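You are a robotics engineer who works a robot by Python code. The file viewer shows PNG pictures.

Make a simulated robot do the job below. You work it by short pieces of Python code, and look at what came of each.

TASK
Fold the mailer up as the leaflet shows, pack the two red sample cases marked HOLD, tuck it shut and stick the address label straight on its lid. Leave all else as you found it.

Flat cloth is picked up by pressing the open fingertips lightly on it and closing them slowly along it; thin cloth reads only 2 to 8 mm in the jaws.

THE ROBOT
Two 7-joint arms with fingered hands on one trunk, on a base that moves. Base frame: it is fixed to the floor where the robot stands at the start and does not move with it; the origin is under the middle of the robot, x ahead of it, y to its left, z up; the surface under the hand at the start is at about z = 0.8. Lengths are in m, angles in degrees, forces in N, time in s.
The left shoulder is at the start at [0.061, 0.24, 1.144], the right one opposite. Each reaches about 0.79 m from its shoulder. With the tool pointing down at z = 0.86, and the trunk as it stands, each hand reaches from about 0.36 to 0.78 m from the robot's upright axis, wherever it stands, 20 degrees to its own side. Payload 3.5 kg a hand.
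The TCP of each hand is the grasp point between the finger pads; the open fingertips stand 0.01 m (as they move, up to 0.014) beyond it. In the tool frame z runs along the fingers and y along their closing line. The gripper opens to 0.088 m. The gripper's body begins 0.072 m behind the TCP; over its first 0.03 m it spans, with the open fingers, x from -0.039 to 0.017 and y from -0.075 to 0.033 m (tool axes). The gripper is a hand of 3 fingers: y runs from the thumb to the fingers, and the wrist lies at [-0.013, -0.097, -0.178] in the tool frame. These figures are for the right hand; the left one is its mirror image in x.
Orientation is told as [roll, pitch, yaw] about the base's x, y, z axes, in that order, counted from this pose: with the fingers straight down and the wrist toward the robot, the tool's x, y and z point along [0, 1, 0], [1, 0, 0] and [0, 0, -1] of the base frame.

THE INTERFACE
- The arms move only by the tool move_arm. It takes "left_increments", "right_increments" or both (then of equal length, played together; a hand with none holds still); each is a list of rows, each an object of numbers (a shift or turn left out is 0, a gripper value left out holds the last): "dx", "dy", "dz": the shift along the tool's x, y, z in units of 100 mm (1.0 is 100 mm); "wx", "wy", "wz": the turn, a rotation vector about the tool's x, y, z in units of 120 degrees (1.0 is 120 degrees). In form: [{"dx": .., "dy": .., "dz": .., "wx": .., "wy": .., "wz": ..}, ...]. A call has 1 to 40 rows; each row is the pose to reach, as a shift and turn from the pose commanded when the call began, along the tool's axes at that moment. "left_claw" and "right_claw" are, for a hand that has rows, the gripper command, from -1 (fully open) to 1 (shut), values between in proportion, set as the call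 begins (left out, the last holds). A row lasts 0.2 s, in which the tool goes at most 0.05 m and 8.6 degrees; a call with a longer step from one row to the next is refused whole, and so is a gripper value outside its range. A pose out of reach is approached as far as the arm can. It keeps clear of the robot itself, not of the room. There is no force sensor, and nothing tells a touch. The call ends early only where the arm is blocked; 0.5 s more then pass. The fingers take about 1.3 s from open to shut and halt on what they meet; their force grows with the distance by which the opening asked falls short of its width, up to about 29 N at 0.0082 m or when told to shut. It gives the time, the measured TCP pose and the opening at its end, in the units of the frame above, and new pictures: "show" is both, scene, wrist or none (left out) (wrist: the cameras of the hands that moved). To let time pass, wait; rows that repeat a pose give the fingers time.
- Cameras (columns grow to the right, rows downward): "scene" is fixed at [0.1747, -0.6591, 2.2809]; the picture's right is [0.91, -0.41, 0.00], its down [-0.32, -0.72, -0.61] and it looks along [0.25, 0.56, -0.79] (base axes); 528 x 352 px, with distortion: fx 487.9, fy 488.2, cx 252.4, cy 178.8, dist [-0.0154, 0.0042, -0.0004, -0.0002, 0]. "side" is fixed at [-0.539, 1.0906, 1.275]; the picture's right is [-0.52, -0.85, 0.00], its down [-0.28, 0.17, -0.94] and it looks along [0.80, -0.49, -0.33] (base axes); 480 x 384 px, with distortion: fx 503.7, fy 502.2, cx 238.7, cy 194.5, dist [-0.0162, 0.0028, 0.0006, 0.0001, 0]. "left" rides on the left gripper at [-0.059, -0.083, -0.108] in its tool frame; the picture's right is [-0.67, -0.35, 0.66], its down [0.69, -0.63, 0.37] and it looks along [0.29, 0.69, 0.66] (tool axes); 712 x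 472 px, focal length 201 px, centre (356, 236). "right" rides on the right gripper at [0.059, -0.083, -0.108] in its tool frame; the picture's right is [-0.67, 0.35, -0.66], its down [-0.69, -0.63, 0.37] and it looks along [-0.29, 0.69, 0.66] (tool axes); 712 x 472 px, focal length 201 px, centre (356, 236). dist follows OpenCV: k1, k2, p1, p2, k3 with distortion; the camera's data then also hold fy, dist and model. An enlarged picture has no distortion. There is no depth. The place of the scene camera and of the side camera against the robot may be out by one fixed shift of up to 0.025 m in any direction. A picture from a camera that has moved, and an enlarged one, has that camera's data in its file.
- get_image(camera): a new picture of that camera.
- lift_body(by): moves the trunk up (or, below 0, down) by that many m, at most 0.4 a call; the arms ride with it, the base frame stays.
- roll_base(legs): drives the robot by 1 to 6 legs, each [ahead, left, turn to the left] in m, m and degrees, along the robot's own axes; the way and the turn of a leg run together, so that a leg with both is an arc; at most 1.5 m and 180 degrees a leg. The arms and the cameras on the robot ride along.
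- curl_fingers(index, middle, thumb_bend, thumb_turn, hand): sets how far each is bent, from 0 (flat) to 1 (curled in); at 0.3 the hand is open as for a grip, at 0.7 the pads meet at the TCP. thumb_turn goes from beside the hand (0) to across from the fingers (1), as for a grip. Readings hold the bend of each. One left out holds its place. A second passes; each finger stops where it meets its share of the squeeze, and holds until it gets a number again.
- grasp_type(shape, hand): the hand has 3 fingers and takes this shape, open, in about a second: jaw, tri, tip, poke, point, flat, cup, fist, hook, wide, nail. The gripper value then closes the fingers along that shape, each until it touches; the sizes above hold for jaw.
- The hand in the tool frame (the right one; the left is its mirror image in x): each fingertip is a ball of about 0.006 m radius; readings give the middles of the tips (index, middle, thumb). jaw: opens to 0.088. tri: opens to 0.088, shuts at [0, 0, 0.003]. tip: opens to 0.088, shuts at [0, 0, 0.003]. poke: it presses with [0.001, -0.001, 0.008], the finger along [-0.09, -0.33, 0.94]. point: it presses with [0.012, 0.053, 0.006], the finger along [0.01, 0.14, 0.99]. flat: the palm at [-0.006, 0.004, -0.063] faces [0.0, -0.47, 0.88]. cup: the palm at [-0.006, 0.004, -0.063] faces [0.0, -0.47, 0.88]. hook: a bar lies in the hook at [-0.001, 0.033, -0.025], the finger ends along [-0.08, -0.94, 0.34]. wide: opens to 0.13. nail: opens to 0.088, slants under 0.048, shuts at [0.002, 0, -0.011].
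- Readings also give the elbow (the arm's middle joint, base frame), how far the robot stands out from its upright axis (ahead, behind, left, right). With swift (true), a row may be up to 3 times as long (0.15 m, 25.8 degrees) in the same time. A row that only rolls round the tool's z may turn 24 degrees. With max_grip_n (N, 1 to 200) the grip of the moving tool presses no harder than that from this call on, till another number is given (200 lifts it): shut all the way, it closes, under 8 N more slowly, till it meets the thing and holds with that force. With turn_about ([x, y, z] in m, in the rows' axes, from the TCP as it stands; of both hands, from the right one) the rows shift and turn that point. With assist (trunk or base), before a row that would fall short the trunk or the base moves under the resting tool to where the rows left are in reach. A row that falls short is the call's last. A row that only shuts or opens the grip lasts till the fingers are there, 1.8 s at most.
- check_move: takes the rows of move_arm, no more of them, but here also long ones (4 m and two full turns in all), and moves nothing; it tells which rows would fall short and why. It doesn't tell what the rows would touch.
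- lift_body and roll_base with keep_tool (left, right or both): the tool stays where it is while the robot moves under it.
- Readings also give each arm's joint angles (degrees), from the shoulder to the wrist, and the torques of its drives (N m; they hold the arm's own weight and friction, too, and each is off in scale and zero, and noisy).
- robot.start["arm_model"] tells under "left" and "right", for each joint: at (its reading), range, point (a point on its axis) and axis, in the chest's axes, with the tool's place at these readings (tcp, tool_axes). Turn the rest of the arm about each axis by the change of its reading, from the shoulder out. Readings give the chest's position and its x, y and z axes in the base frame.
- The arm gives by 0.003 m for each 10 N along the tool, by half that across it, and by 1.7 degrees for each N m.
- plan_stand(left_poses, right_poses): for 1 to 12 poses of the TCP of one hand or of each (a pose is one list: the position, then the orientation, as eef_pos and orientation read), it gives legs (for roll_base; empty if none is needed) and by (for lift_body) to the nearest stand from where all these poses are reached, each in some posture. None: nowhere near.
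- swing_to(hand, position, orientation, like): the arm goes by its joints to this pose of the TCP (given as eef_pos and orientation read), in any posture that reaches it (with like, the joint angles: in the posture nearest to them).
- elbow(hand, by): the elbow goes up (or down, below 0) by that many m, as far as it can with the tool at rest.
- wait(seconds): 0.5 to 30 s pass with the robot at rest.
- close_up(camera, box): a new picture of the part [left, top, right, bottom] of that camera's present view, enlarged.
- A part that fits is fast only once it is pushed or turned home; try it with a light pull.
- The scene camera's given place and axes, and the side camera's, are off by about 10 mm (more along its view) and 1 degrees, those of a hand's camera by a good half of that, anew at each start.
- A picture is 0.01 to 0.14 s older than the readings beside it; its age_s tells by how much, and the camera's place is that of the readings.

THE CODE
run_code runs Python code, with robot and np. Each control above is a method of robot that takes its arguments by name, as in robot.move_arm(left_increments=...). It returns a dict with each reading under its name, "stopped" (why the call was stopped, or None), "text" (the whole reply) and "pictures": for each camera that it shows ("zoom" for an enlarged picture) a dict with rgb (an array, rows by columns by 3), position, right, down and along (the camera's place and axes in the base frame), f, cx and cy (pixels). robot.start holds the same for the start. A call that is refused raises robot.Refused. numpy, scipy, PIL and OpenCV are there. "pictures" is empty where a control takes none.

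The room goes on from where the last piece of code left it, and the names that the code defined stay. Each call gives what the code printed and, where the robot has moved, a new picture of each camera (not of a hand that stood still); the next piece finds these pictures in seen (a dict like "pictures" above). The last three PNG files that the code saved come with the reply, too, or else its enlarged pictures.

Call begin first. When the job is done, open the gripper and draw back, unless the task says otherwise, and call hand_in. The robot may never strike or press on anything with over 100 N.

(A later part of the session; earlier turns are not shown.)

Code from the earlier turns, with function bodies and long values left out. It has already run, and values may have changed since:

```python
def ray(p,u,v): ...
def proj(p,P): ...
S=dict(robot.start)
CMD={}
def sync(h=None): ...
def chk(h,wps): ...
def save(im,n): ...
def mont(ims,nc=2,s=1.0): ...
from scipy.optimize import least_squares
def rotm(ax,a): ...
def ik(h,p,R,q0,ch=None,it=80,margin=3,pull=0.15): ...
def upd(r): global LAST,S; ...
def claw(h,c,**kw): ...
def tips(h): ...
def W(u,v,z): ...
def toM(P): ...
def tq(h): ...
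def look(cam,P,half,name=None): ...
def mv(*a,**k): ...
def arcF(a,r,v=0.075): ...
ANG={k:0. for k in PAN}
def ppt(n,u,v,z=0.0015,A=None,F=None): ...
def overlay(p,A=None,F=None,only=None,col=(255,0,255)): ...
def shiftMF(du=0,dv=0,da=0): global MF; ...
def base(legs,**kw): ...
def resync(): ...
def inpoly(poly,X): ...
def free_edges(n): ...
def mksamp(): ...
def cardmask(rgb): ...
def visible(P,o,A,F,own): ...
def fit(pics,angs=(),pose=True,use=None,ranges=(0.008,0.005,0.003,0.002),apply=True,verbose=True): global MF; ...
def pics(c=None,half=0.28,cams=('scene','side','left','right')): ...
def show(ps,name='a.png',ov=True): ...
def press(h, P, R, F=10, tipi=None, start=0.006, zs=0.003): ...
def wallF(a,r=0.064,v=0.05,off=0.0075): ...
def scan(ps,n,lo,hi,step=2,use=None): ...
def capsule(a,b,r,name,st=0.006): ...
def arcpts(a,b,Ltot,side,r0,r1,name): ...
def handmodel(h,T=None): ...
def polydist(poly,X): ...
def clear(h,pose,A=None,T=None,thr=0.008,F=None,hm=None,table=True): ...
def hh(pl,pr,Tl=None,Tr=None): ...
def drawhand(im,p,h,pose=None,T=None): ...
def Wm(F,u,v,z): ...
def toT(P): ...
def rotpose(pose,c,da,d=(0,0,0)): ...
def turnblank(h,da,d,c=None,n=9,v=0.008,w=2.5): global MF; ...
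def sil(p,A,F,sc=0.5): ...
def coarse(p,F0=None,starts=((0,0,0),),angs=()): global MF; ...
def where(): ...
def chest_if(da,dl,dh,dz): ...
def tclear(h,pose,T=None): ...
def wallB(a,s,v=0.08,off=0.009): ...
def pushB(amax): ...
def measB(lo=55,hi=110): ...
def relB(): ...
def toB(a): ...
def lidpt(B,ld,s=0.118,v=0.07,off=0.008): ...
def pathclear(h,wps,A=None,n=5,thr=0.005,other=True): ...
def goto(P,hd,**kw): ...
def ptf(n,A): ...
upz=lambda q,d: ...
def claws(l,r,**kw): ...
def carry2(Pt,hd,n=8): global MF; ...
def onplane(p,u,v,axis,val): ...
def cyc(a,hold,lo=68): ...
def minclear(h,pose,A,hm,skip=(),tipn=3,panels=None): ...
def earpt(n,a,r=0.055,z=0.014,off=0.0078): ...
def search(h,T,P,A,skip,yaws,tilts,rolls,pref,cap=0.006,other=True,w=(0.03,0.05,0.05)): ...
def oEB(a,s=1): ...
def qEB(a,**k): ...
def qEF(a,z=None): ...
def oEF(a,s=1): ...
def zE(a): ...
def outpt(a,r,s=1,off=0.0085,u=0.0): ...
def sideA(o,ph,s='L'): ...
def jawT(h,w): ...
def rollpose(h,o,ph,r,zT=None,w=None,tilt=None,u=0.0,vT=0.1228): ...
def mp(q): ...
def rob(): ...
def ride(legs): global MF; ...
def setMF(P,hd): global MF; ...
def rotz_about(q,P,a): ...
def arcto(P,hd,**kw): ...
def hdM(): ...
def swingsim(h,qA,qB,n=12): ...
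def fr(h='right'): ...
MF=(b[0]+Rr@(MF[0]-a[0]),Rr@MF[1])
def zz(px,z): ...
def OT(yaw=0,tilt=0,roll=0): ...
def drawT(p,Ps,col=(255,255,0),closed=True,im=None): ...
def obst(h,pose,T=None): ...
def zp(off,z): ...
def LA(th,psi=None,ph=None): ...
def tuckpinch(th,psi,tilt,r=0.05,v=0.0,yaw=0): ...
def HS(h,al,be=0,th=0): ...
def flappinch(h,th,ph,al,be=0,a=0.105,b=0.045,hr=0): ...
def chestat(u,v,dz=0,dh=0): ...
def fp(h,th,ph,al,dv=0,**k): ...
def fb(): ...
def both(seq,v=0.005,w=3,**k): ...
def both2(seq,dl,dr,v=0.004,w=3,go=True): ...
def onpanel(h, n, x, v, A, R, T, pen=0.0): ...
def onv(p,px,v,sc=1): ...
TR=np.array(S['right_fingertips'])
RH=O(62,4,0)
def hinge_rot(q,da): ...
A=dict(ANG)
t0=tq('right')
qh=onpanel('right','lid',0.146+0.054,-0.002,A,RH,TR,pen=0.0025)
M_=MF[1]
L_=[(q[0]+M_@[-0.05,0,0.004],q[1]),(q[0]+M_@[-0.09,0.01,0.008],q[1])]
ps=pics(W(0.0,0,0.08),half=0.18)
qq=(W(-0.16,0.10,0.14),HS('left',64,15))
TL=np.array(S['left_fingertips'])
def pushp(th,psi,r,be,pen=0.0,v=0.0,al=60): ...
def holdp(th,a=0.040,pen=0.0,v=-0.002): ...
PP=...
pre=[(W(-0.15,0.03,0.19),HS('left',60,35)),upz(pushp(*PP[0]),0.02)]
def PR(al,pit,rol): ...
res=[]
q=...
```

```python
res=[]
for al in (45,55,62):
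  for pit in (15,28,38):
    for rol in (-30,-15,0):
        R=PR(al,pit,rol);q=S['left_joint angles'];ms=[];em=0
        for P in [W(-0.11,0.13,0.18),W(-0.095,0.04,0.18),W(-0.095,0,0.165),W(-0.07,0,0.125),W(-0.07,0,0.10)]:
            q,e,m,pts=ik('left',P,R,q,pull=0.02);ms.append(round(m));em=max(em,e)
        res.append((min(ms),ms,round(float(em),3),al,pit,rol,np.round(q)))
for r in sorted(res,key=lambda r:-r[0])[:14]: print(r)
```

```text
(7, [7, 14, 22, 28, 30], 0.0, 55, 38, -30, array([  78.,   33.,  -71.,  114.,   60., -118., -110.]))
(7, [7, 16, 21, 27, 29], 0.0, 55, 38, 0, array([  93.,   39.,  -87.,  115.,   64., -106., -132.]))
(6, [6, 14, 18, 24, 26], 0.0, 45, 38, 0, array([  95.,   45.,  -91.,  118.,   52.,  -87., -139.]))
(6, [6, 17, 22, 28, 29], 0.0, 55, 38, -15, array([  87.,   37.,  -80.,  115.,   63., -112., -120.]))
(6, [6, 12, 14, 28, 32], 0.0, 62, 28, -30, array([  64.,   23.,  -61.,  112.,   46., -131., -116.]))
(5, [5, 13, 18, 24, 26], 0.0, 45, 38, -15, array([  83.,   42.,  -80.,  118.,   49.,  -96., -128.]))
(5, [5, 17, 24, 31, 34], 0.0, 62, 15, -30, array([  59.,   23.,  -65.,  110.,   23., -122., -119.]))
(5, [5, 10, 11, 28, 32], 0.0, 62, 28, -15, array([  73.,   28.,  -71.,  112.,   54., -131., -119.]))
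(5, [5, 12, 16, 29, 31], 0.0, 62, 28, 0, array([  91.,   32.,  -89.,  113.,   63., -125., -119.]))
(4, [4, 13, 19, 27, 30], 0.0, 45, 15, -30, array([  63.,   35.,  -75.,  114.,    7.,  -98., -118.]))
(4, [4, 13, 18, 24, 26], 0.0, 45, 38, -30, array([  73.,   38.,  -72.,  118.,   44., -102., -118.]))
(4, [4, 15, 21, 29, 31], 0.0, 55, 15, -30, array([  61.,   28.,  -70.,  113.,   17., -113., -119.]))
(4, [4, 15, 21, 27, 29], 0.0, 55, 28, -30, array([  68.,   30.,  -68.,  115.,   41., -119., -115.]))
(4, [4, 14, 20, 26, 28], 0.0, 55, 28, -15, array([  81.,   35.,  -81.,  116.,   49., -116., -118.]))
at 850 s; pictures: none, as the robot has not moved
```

```python
RPu=PR(55,28,-15)
def pushp(th,psi,r,pen=0.0,v=0.0): return onpanel('left','tuck',0.29+r,v,LA(th,psi,88),RPu,TL,pen)
PP=[(52,57,.054),(52,70,.053),(52,85,.050),(53,98,.047),(55,108,.045),(59,109,.044),(63,109,.042),(67,107,.034)]
for x in PP:
    q=pushp(*x);print(x,mp(q),[c for c in clear('left',q,LA(x[0],x[1],88),thr=0.010) if 'tip-tuck' not in c],hh(q,holdp(x[0])))
pre=[(W(-0.12,0.14,0.15),PR(60,20,-5)),(W(-0.09,0.14,0.185),RPu),(W(-0.09,0.04,0.185),RPu),upz(pushp(*PP[0]),0.012)]
r=chk('left',pre+[pushp(*x) for x in PP]);pathclear('left',pre,thr=0.005)
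print(mp(CMD['right']),mp(holdp(51.8,0.054,0.001)),mp(holdp(51.8,0.04,0.001)))
if 'every row is in reach' in r['text']:
    mv(L=pre,v=0.02)
    q=CMD['right'];Rl,_=ptf('lid',ANG);mv(R=(q[0]-MF[1]@Rl[:,0]*0.014,q[1]),v=0.003);fr()
    ps=pics(W(0.0,0,0.08),half=0.16);fit(ps,['lid','tuck'],ranges=(0.006,0.003,0.002),use=['F','oL','oR','lid','tuck','dR','dL']);where();show(ps)
```

```text
(52, 57, 0.054) [-0.0961  0.0015  0.1608] ['index-tuck 8', 'middle-tuck -4'] (62, 'indextip', 'cam')
(52, 70, 0.053) [-0.0921  0.0015  0.1478] ['index-tuck 6', 'middle-tuck -3'] (69, 'indextip', 'cam')
(52, 85, 0.05) [-0.0825  0.0015  0.136 ] ['index-tuck 3', 'middle-tuck -2', 'thumb-tuck 9'] (75, 'indextip', 'cam')
(53, 98, 0.047) [-0.0727  0.0015  0.1264] ['index-tuck -0', 'middle-tuck -1', 'thumb-tuck 7'] (80, 'indextip', 'cam')
(55, 108, 0.045) [-0.0666  0.0015  0.1186] ['index-tuck -1', 'middle-tuck 0', 'thumb-tuck 7'] (84, 'indextip', 'cam')
(59, 109, 0.044) [-0.0689  0.0015  0.1095] ['index-tuck -1', 'middle-tuck 2', 'thumb-tuck 7'] (87, 'cam', 'cam')
(63, 109, 0.042) [-0.071   0.0015  0.1016] ['middle-F 5', 'index-tuck -1', 'middle-tuck 3', 'thumb-tuck 7'] (87, 'cam', 'cam')
(67, 107, 0.034) [-0.0733  0.0015  0.0999] ['middle-F 4', 'middletip-F 10', 'index-tuck -1', 'middle-tuck 4', 'thumb-tuck 8'] (87, 'cam', 'cam')
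every row is in reach
left fingertips at the last pose, as now bent (base frame): [[0.338, 0.563, 0.903], [0.335, 0.561, 0.89], [0.334, 0.564, 0.898]]
 seg 0 [] (174, 'indextip', 'cam')
 seg 1 [] (154, 'indextip', 'palm')
 seg 2 [] (79, 'indextip', 'cam')
 seg 3 [] (54, 'indextip', 'cam')
[ 0.0365 -0.0006  0.1186] [ 0.0353 -0.0013  0.118 ] [ 0.0463 -0.0013  0.1094]
w 0.0001 tips [[0.0386, -0.0039, 0.1102], [0.0543, -0.0035, 0.1075], [0.0486, 0.0058, 0.1129]] F [-2.1 -1.2 -2.8]
fit d(mm,deg) [-0.9 -0.1 -0. ] {'lid': 51.1, 'tuck': 56.8} n 124 med 0.41
MF [0.4049 0.58  ] heading 15.4 in table frame [ 0.1345 -0.3097]
at 855 s; pictures: scene, right, left, side, a.png
```

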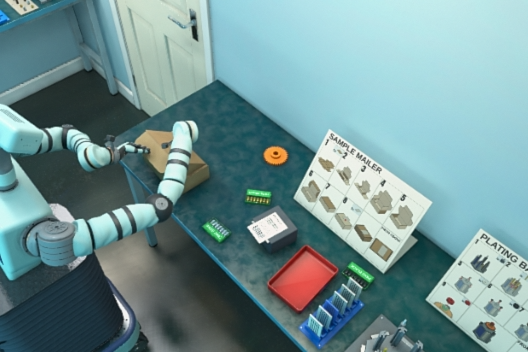

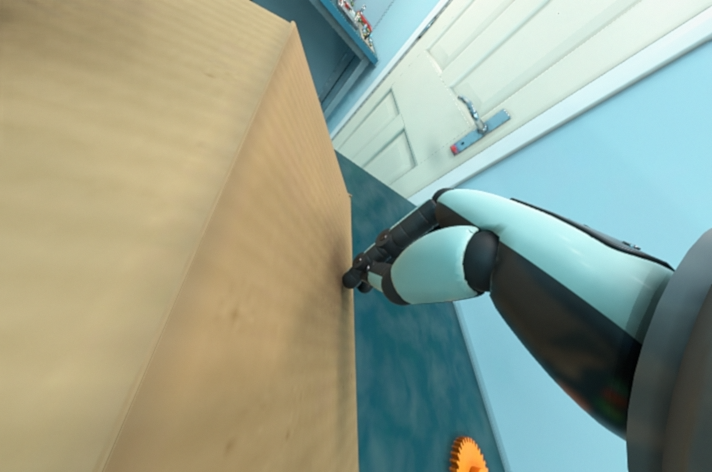

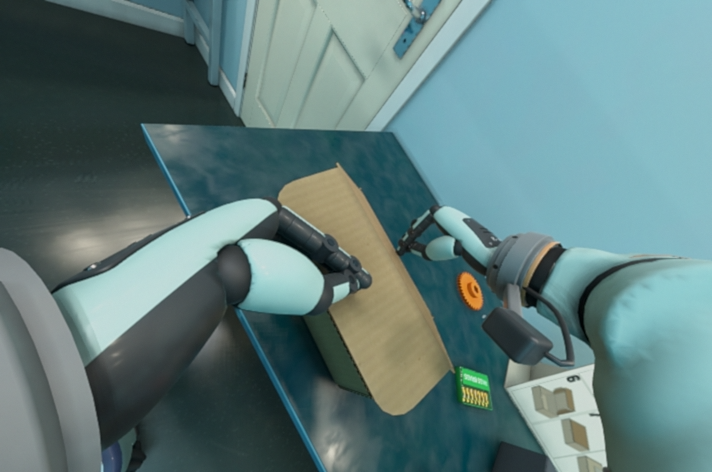

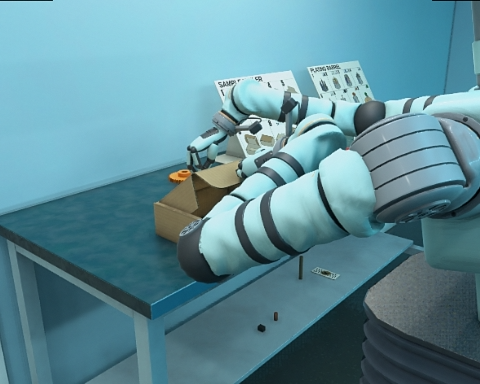

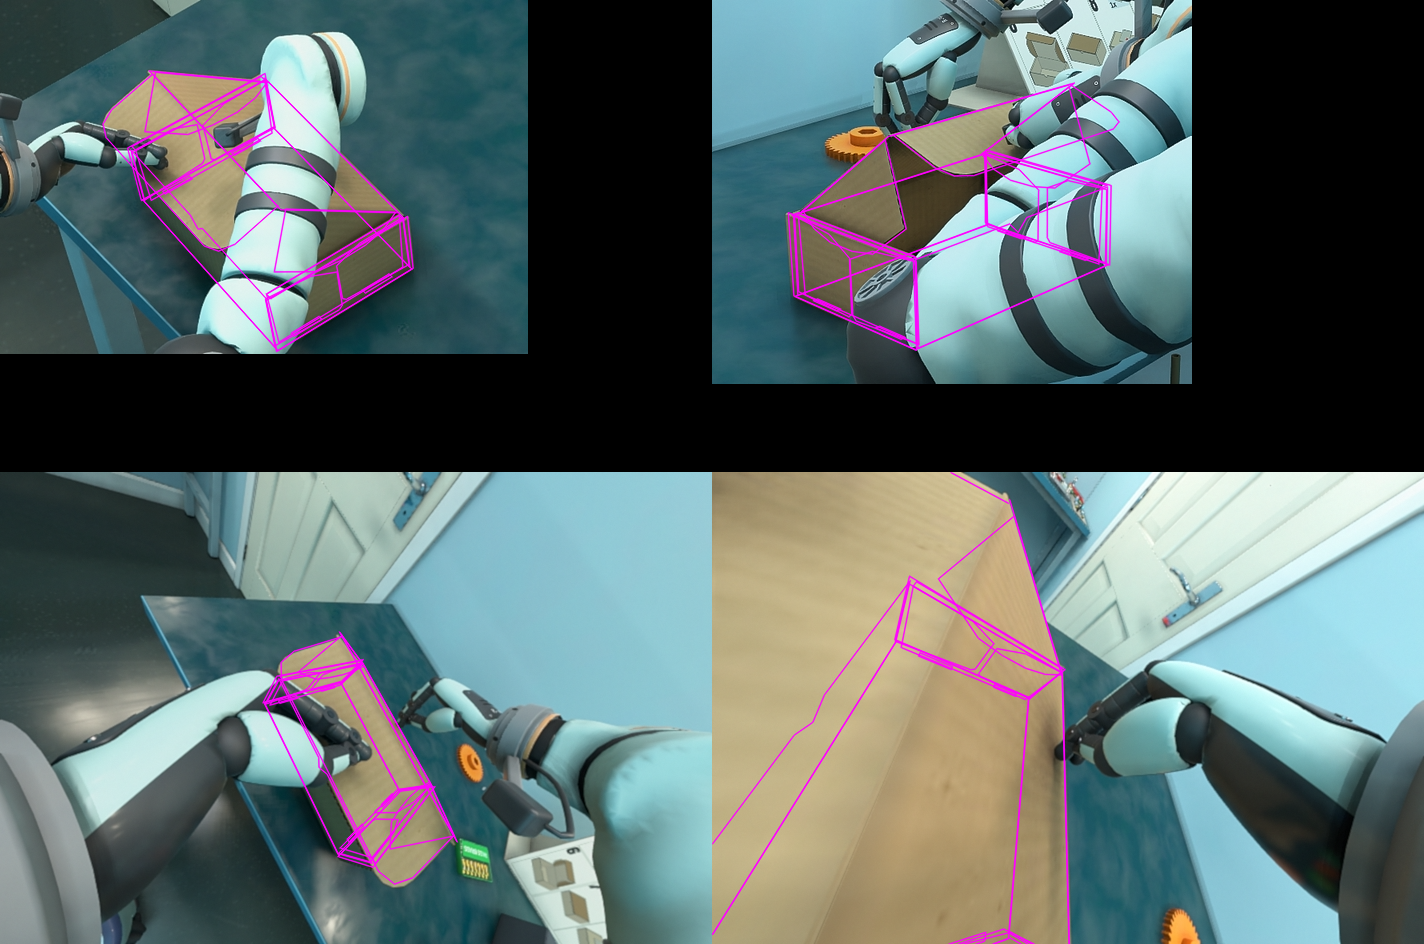

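```python
t0l=tq('left');t0r=t0
PP=[(52,59,.050),(52,72,.049),(52,86,.047)]
mv(L=[pushp(*x) for x in PP],v=0.003);fb()
ANG.update(LA(53,84,88))
def meas3(angs=('lid','tuck'),rg=(0.008,0.005,0.003,0.002),name='a.png'):
    ps=pics(W(0.0,0,0.08),half=0.16);fit(ps,list(angs),ranges=rg,use=['F','oL','oR','lid','tuck','dR','dL']);where();show(ps,name)
    print('theta',round(ANG['lid']+ANG['B']-90,1),'tuck tip',np.round(toM(ppt('tuck',0.358,0,0.0)),4));return ps
ps=meas3()
```

```text
left w 0.0 pinch [-0.0798  0.0022  0.1373] err [-0.8  0.9  1.3] F [ 0.7  1.2 -0.7]
right w 0.0001 pinch [0.0494 0.0015 0.1095] err [-1.9  0.4 -0.8] F [-0.1  0.2  0.4]
fit d(mm,deg) [ 1.1 -0.3  0.1] {'lid': 52.6, 'tuck': 83.3} n 122 med 0.47
MF [0.406  0.5801] heading 15.5 in table frame [ 0.1355 -0.31  ]
theta 53.6 tuck tip [-0.0911 -0.      0.1112]
at 858 s; pictures: scene, left, side, a.png
```

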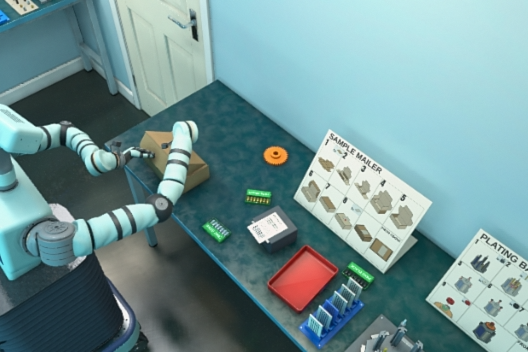

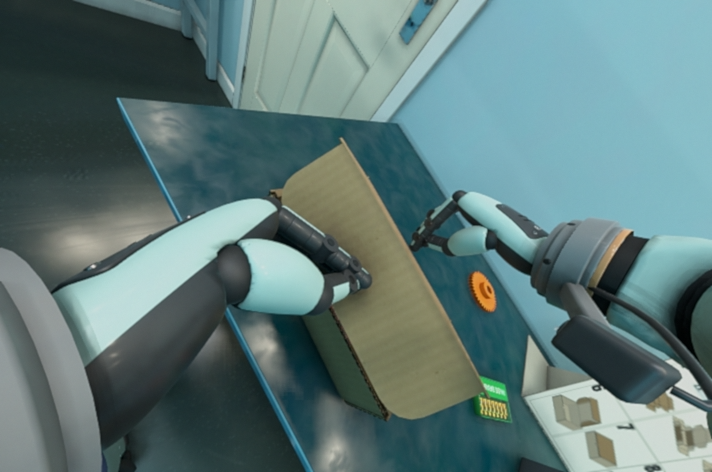

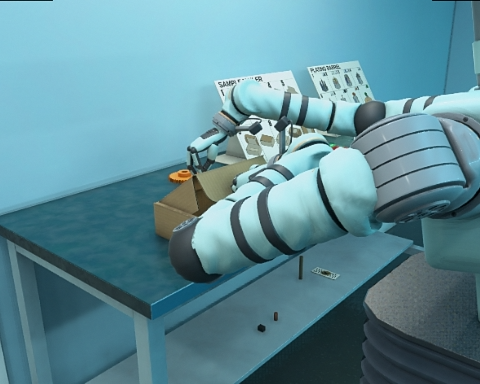

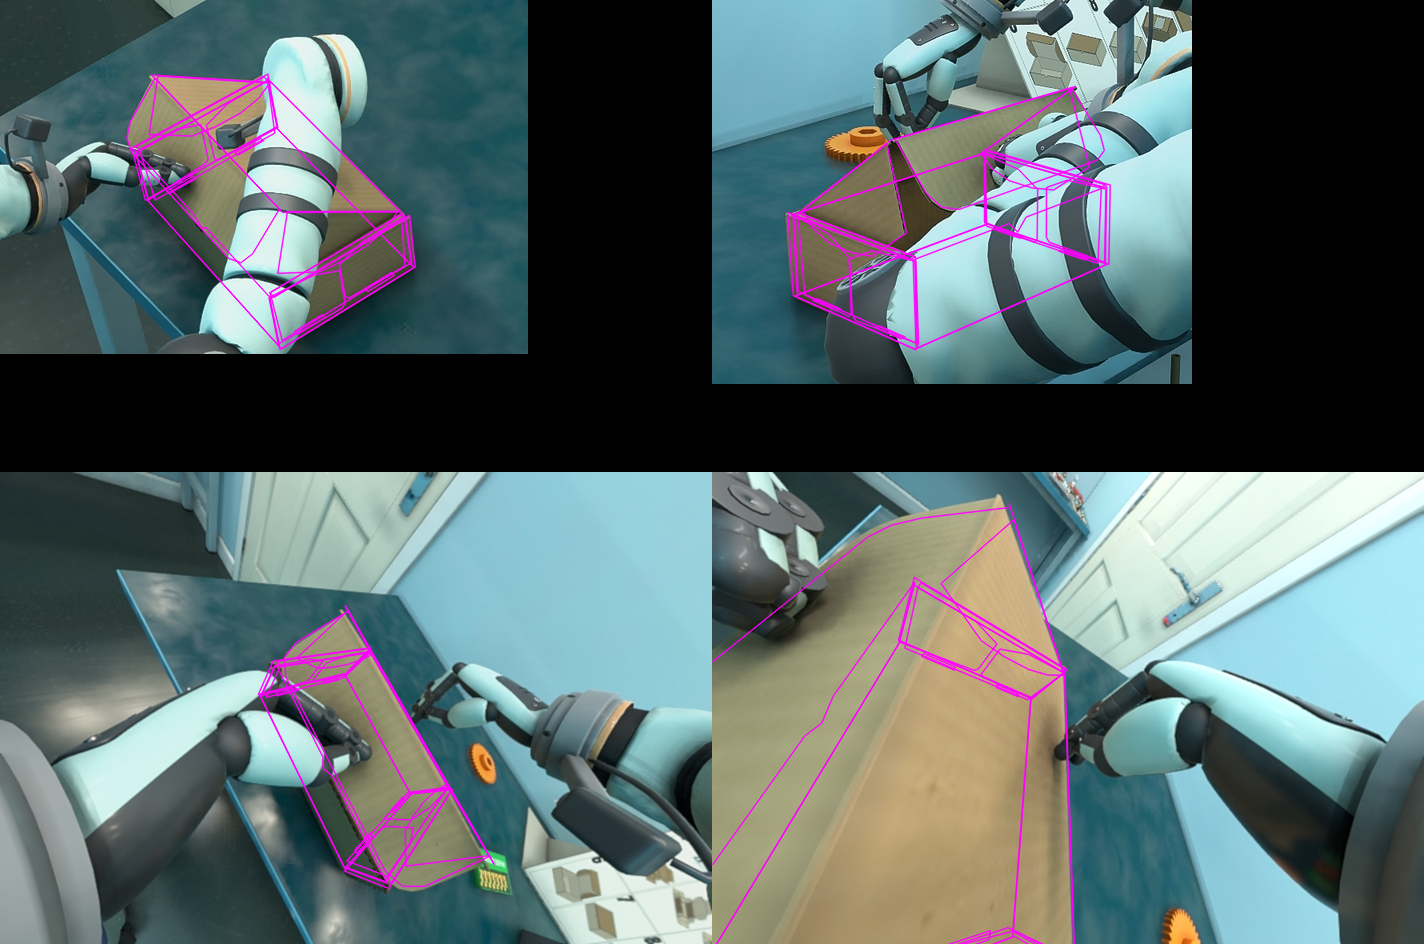

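```python
mv(R=holdp(54.5,0.04,0.001),v=0.002);fb()
mv(L=[pushp(54.5,96,.046,0.0005),pushp(55.5,106,.045,0.001)],R=[holdp(55,0.04,0.001),holdp(55.5,0.04,0.001)],v=0.002);fb()
ANG.update(LA(56,103,88));ps=meas3()
```

```text
left w 0.0 pinch [-0.0809  0.0026  0.137 ] err [-0.8  1.   1. ] F [ 1.2  0.3 -0.5]
right w 0.0001 pinch [0.0479 0.0014 0.1091] err [0.3 1.1 0.8] F [-5.6 -3.2 -2.7]
left w 0.0 pinch [-0.0669  0.0027  0.1164] err [-0.6  1.5  0. ] F [ 2.1  1.3 -0.6]
right w 0.0001 pinch [0.0454 0.0013 0.1074] err [-1.6  1.1 -0.3] F [-4.4 -2.3 -0.5]
fit d(mm,deg) [ 1.8 -0.5 -0.7] {'lid': 61.7, 'tuck': 100.2} n 111 med 0.57
MF [0.4079 0.5801] heading 14.7 in table frame [ 0.1373 -0.3106]
theta 62.7 tuck tip [-0.0771  0.      0.0756]
at 862 s; pictures: scene, left, side, a.png
```

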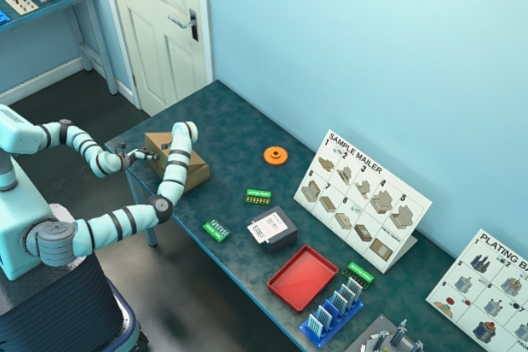

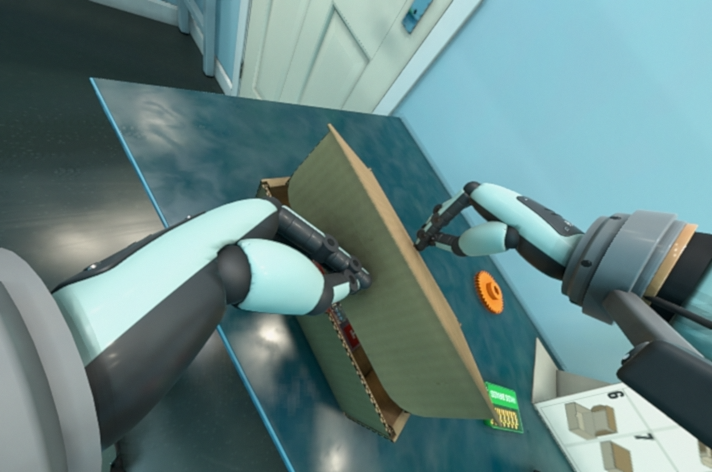

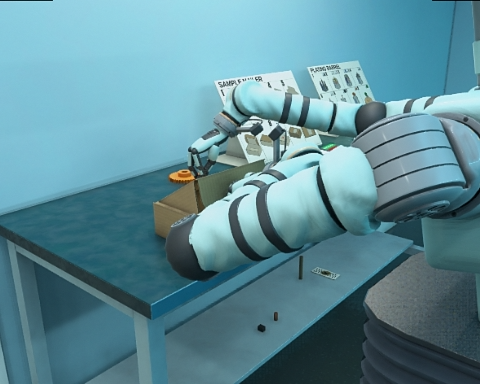

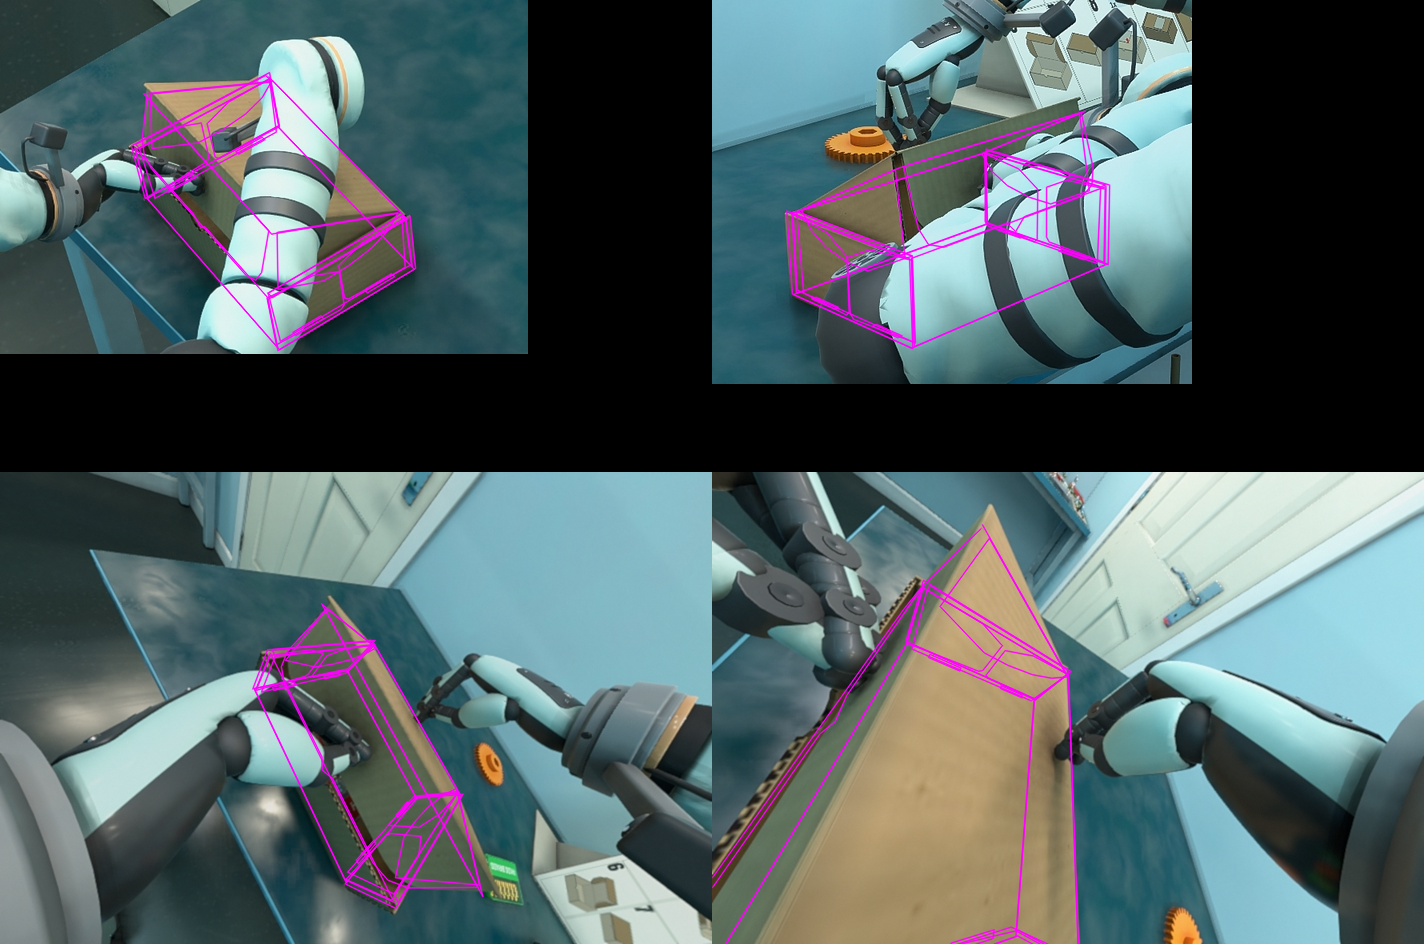

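```python
setMF([0.4065,0.5801],15.3)
def fitth(obs):
    def res(x):
        A=LA(x[0],100,88);return np.concatenate([proj(p,ppt('lid',0.2915,v,0.0,A=A))[0]-np.array(px) for p,v,px in obs])
    so=least_squares(res,[57.0]);print('theta',so.x,np.round(so.fun,1));return so.x[0]
th=fitth([(ps[1],.105,(183,149)),(ps[1],-.105,(367,99)),(ps[2],.105,(330,124)),(ps[2],-.105,(493,420)),(ps[0],.105,(145,84))])
ANG.update(LA(th,105,88));fit(ps,['tuck'],pose=False,use=['tuck'],ranges=(0.003,0.002))
print('tuck tip',np.round(toM(ppt('tuck',0.358,0,0.0)),4))
z1=look('left',W(-0.07,-0.07,0.085),0.05);z2=look('right',W(-0.07,0.0,0.085),0.06)
save(mont([z1['rgb'],overlay(z1),z2['rgb'],overlay(z2)],2),'a.png')
```

```text
theta [59.6293] [ 2.   6.5  3.   0.7 -1.  -2.4  7.4  3.2 -2.   1.7]
fit d(mm,deg) [0. 0. 0.] {'tuck': 102.7} n 40 med 0.67
tuck tip [-0.0741  0.      0.0826]
at 862 s; pictures: a.png
```

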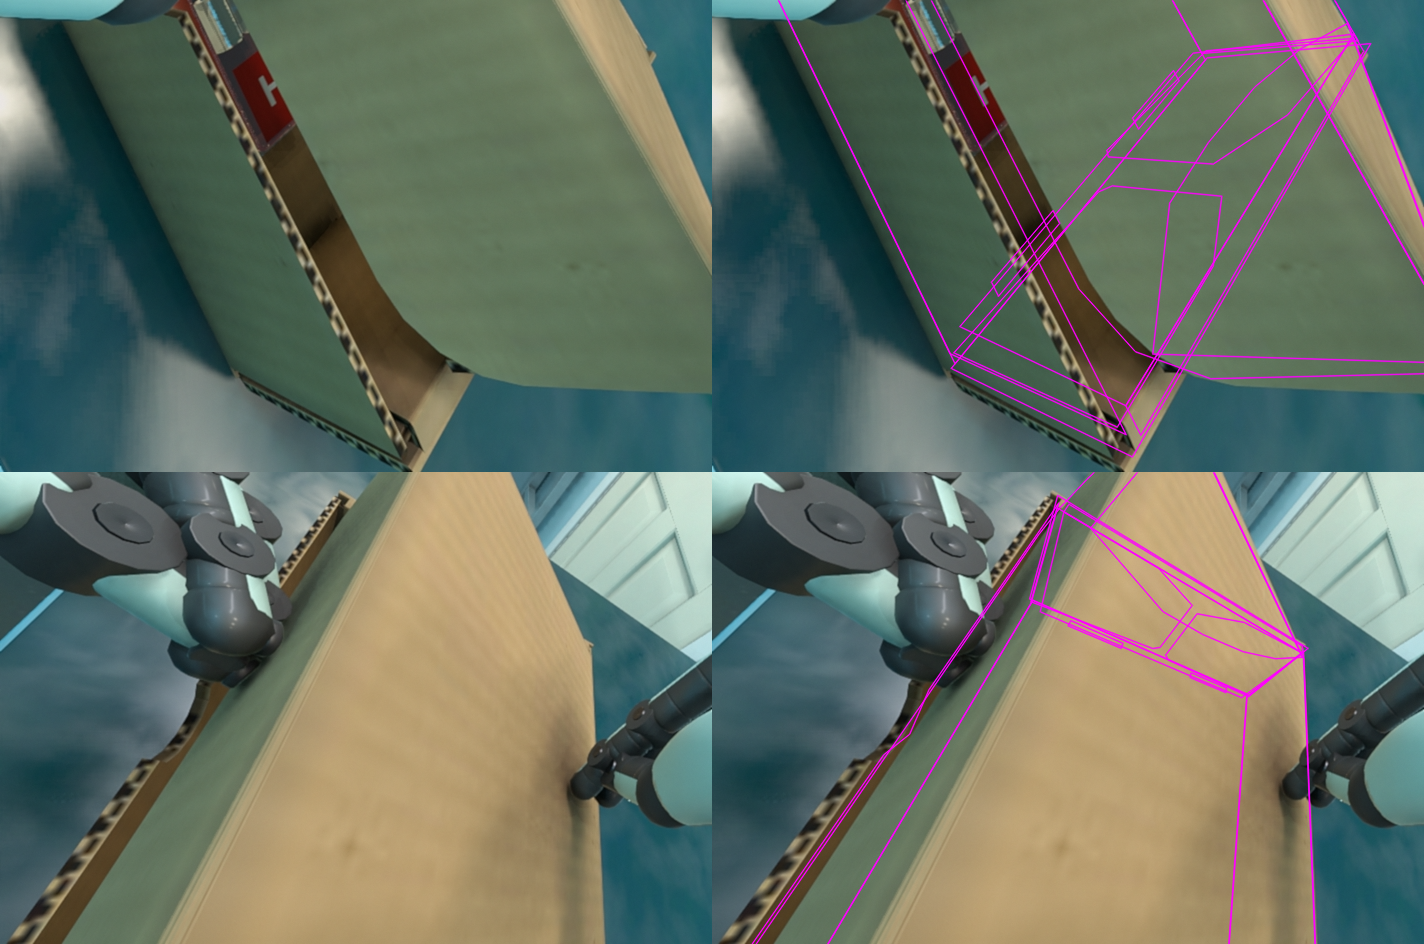

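```python
def line_uz(obs):
    Aq=[];b=[]
    for p,px in obs:
        o,d=ray(p,*px);o=toM(o);d=d@MF[1];n=np.array([d[2],-d[0]]);n/=np.linalg.norm(n);Aq.append(n);b.append(n@o[[0,2]])
    x=np.linalg.lstsq(np.array(Aq),np.array(b),rcond=None)[0];return np.round(x,4),np.round((np.array(Aq)@x-b)*1000,1)
print('tuck edge',line_uz([(z1,(230,2)),(z1,(377,282)),(z2,(62,470)),(z2,(228,222))]))
print('wall inner top',line_uz([(z1,(197,18)),(z1,(395,405)),(z2,(45,466)),(z2,(160,300))]))
print('tuck hinge',line_uz([(z1,(553,5)),(z1,(708,275)),(z2,(165,468)),(z2,(400,10))]))
print(np.round(toM(tips('left')),4),np.round(toM(tips('right')),4))
```

```text
tuck edge (array([-0.0701,  0.0829]), array([-0.3,  0.3, -0. ,  0. ]))
wall inner top (array([-0.0742,  0.0733]), array([-0.2,  0.2,  0. , -0. ]))
tuck hinge (array([-0.0534,  0.1483]), array([-0.2,  0.1,  0.7, -0.7]))
[[-0.0662  0.0005  0.1238]
 [-0.0679  0.0017  0.1102]
 [-0.0677  0.004   0.1157]] [[ 0.035  -0.0035  0.1067]
 [ 0.0508 -0.003   0.104 ]
 [ 0.047   0.0064  0.1096]]
at 862 s; pictures: none, as the robot has not moved
```

```python
ql,qr=CMD['left'],CMD['right']
def hr_(q,da,keepR=True):
    x=hinge_rot(q,da);return (x[0],q[1])
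mv(L=[hr_(ql,a) for a in (2,4,6.5)],R=[hr_(qr,a) for a in (3,5.5,8.5)],v=0.002);fb()
z1=look('left',W(-0.07,-0.07,0.08),0.05);z2=look('right',W(-0.07,0.0,0.085),0.06)
save(mont([z1['rgb'],z2['rgb'],look('side',W(0,0.05,0.08),0.12)['rgb'],look('scene',W(0,0,0.08),0.15)['rgb']],2),'a.png')
```

```text
left w 0.0 pinch [-0.0714  0.0028  0.1001] err [-0.6  1.5  0.1] F [ 3.1 -0.  -0.6]
right w 0.0001 pinch [ 0.0415 -0.0005  0.1029] err [-0.4 -1.  -0.2] F [-6.3 -2.5 -2.6]
at 864 s; pictures: scene, right, left, side, a.png
```

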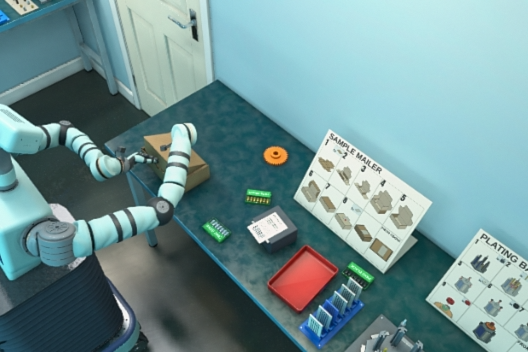

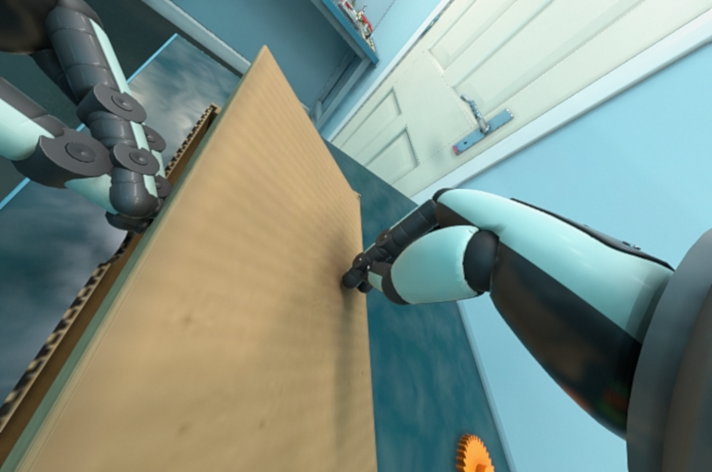

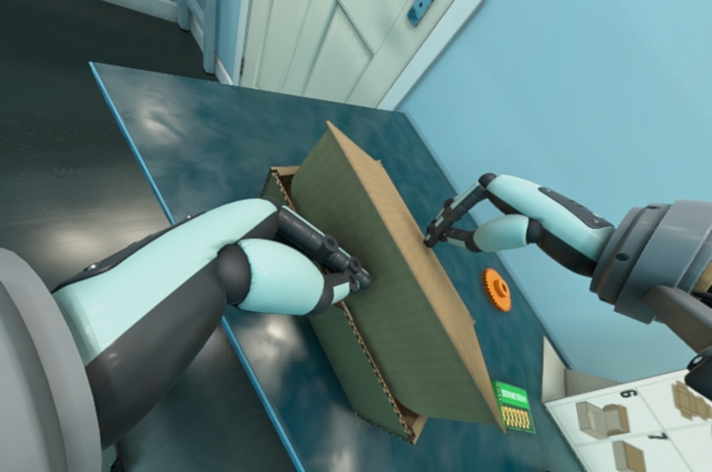

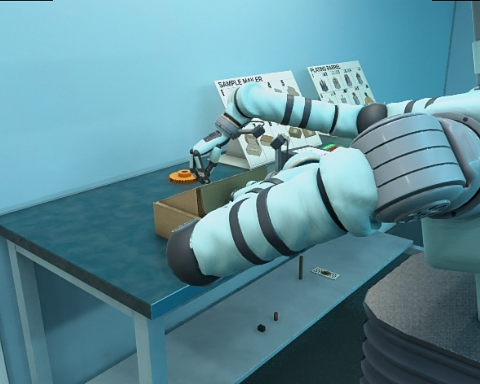

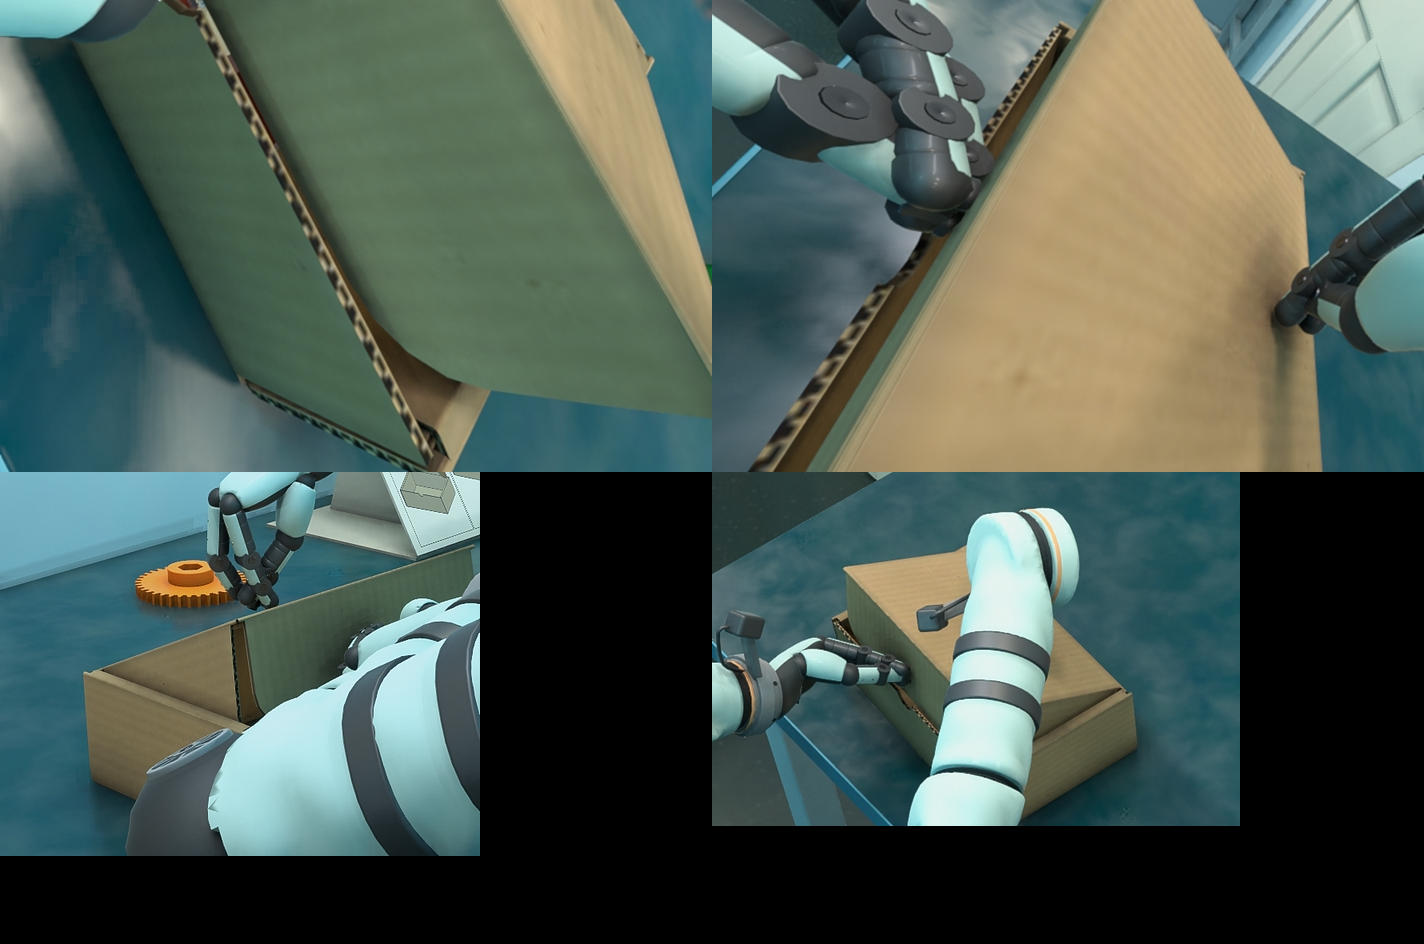

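```python
ql,qr=CMD['left'],CMD['right'];Rl,_=ptf('lid',LA(65,100,88));fw=MF[1]@Rl[:,0]
mv(L=[(ql[0]+MF[1]@[-0.002,0,-0.002],ql[1]),(ql[0]+MF[1]@[-0.0045,0,-0.004],ql[1])],R=[hr_((qr[0]+fw*0.006,qr[1]),3.5),hr_((qr[0]+fw*0.012,qr[1]),7)],v=0.002);fb()
z1=look('left',W(-0.07,-0.07,0.08),0.05);z2=look('right',W(-0.07,0.0,0.085),0.06)
ql=CMD['left'];mv(L=(ql[0]+MF[1]@[-0.018,0,0.0],ql[1]),v=0.002);fb()
z3=look('left',W(-0.07,-0.07,0.08),0.05);z4=look('right',W(-0.07,0.0,0.085),0.06)
save(mont([z1['rgb'],z2['rgb'],z3['rgb'],z4['rgb']],2),'a.png')
```

```text
left w 0.0 pinch [-0.0752  0.0036  0.0954] err [ 0.1  2.3 -0.6] F [1.2 1.9 2.2]
right w 0.0001 pinch [0.0275 0.0003 0.1047] err [ 0.3 -0.1  2.3] F [-7.1 -2.9 -4.8]
left w 0.0 pinch [-0.0922  0.0018  0.0966] err [1.1 0.7 0.7] F [-3.3  1.2  0.8]
right w 0.0001 pinch [0.0287 0.0008 0.1026] err [1.5 0.4 0.2] F [-4.3 -1.7 -3.8]
at 868 s; pictures: scene, right, left, side, a.png
```

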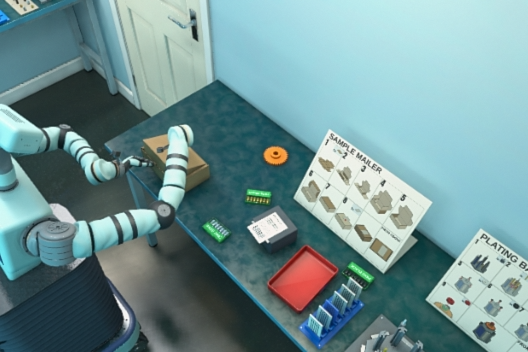

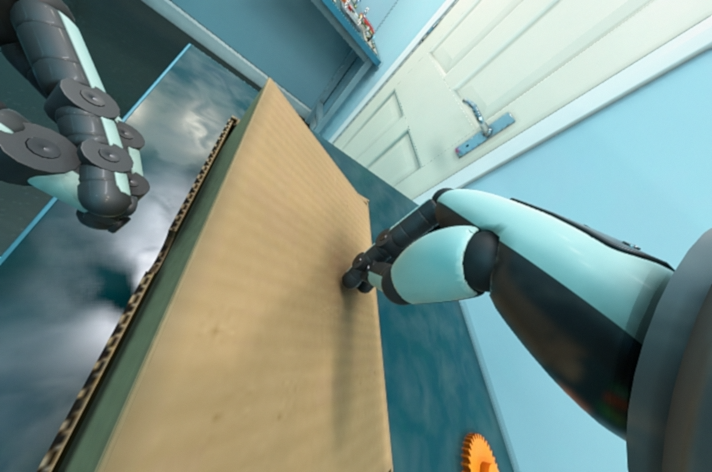

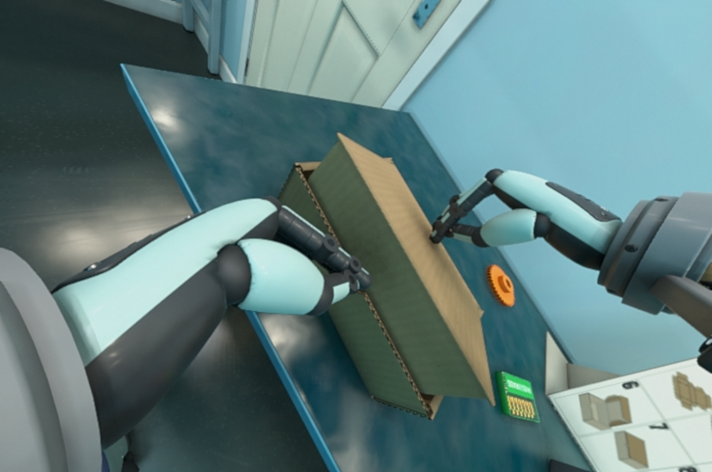

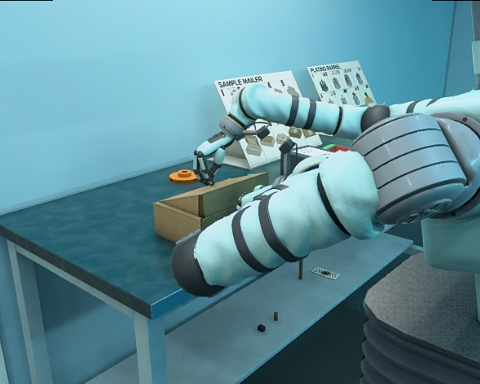

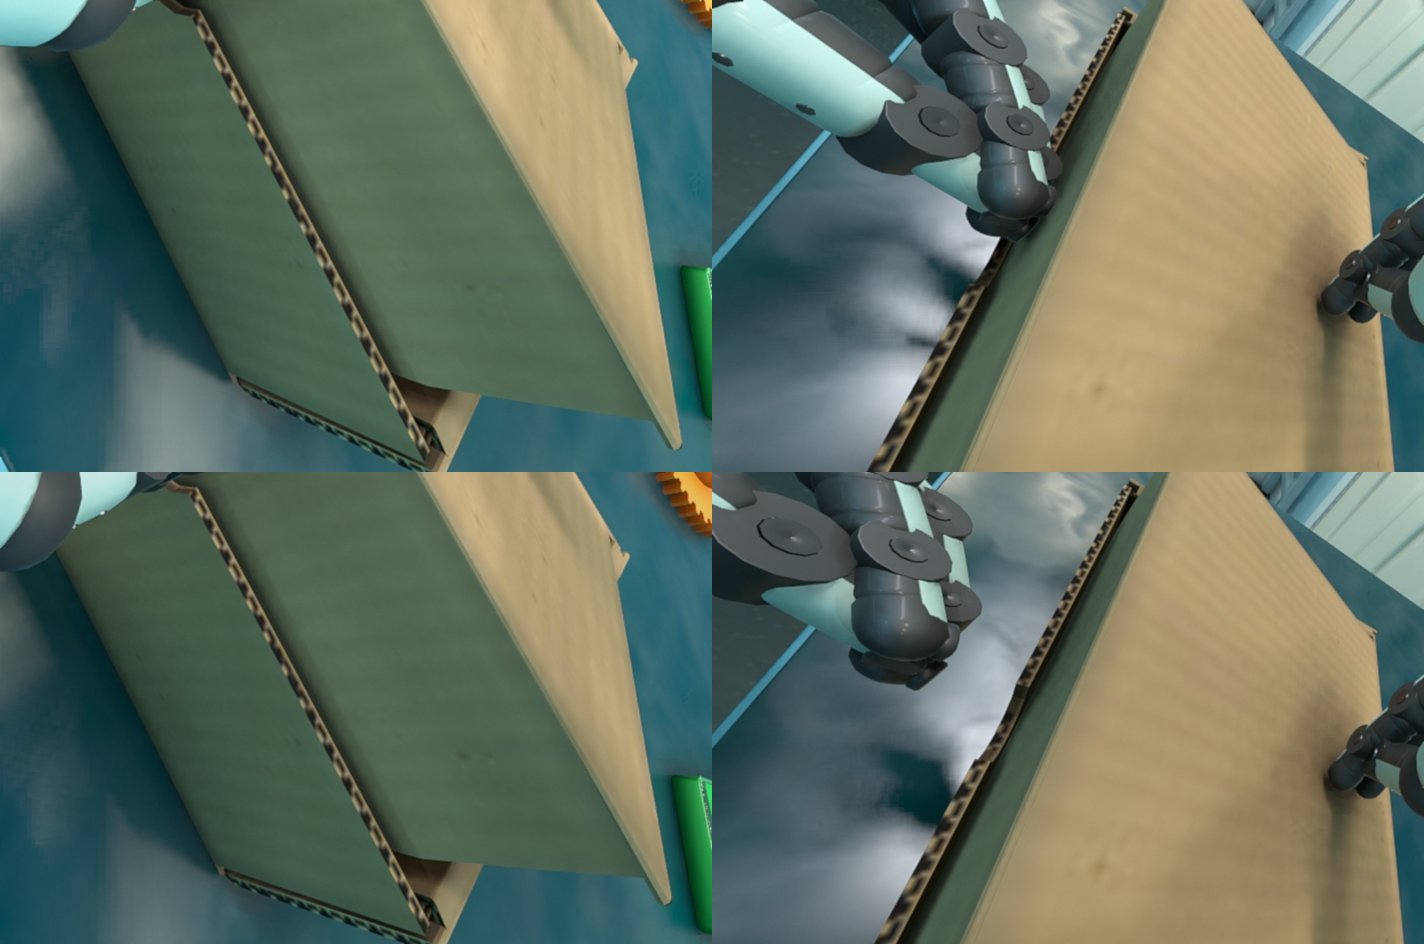

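```python
ql=CMD['left'];mv(L=(W(-0.115,0.01,0.11),ql[1]),v=0.01)
TR=np.array(S['right_fingertips'])
for th,a in [(73,0.065),(77,0.08),(81,0.095),(85,0.105),(88,0.11)]:
    mv(R=holdp(th,a,0.0005),v=0.003);print(th,end=' ');fr()
z3=look('left',W(-0.05,-0.07,0.07),0.06);z4=look('right',W(-0.03,0.0,0.08),0.09)
save(mont([z3['rgb'],z4['rgb'],look('side',W(0,0.05,0.06),0.12)['rgb'],look('scene',W(0,0,0.06),0.15)['rgb']],2),'a.png')
```

```text
73 w 0.0001 tips [[0.0032, -0.0061, 0.1038], [0.019, -0.0056, 0.1011], [0.0152, 0.0038, 0.1067]] F [-2.3 -0.5 -3.9]
77 w 0.0001 tips [[-0.0129, -0.0056, 0.1022], [0.0028, -0.0051, 0.0995], [-0.0009, 0.0042, 0.1051]] F [-1.4 -0.7 -3.1]
81 w 0.0001 tips [[-0.0301, -0.0045, 0.0991], [-0.0144, -0.004, 0.0964], [-0.0183, 0.0057, 0.1031]] F [-2.7 -1.7 -3.2]
85 w 0.0001 tips [[-0.0406, -0.0056, 0.0945], [-0.0252, -0.005, 0.093], [-0.0287, 0.0047, 0.0985]] F [-2.3 -1.5 -3.1]
88 w 0.0001 tips [[-0.0461, -0.0049, 0.0871], [-0.0303, -0.0043, 0.0846], [-0.0342, 0.0053, 0.0911]] F [-1.6 -1.6 -3. ]
at 875 s; pictures: scene, right, left, side, a.png
```

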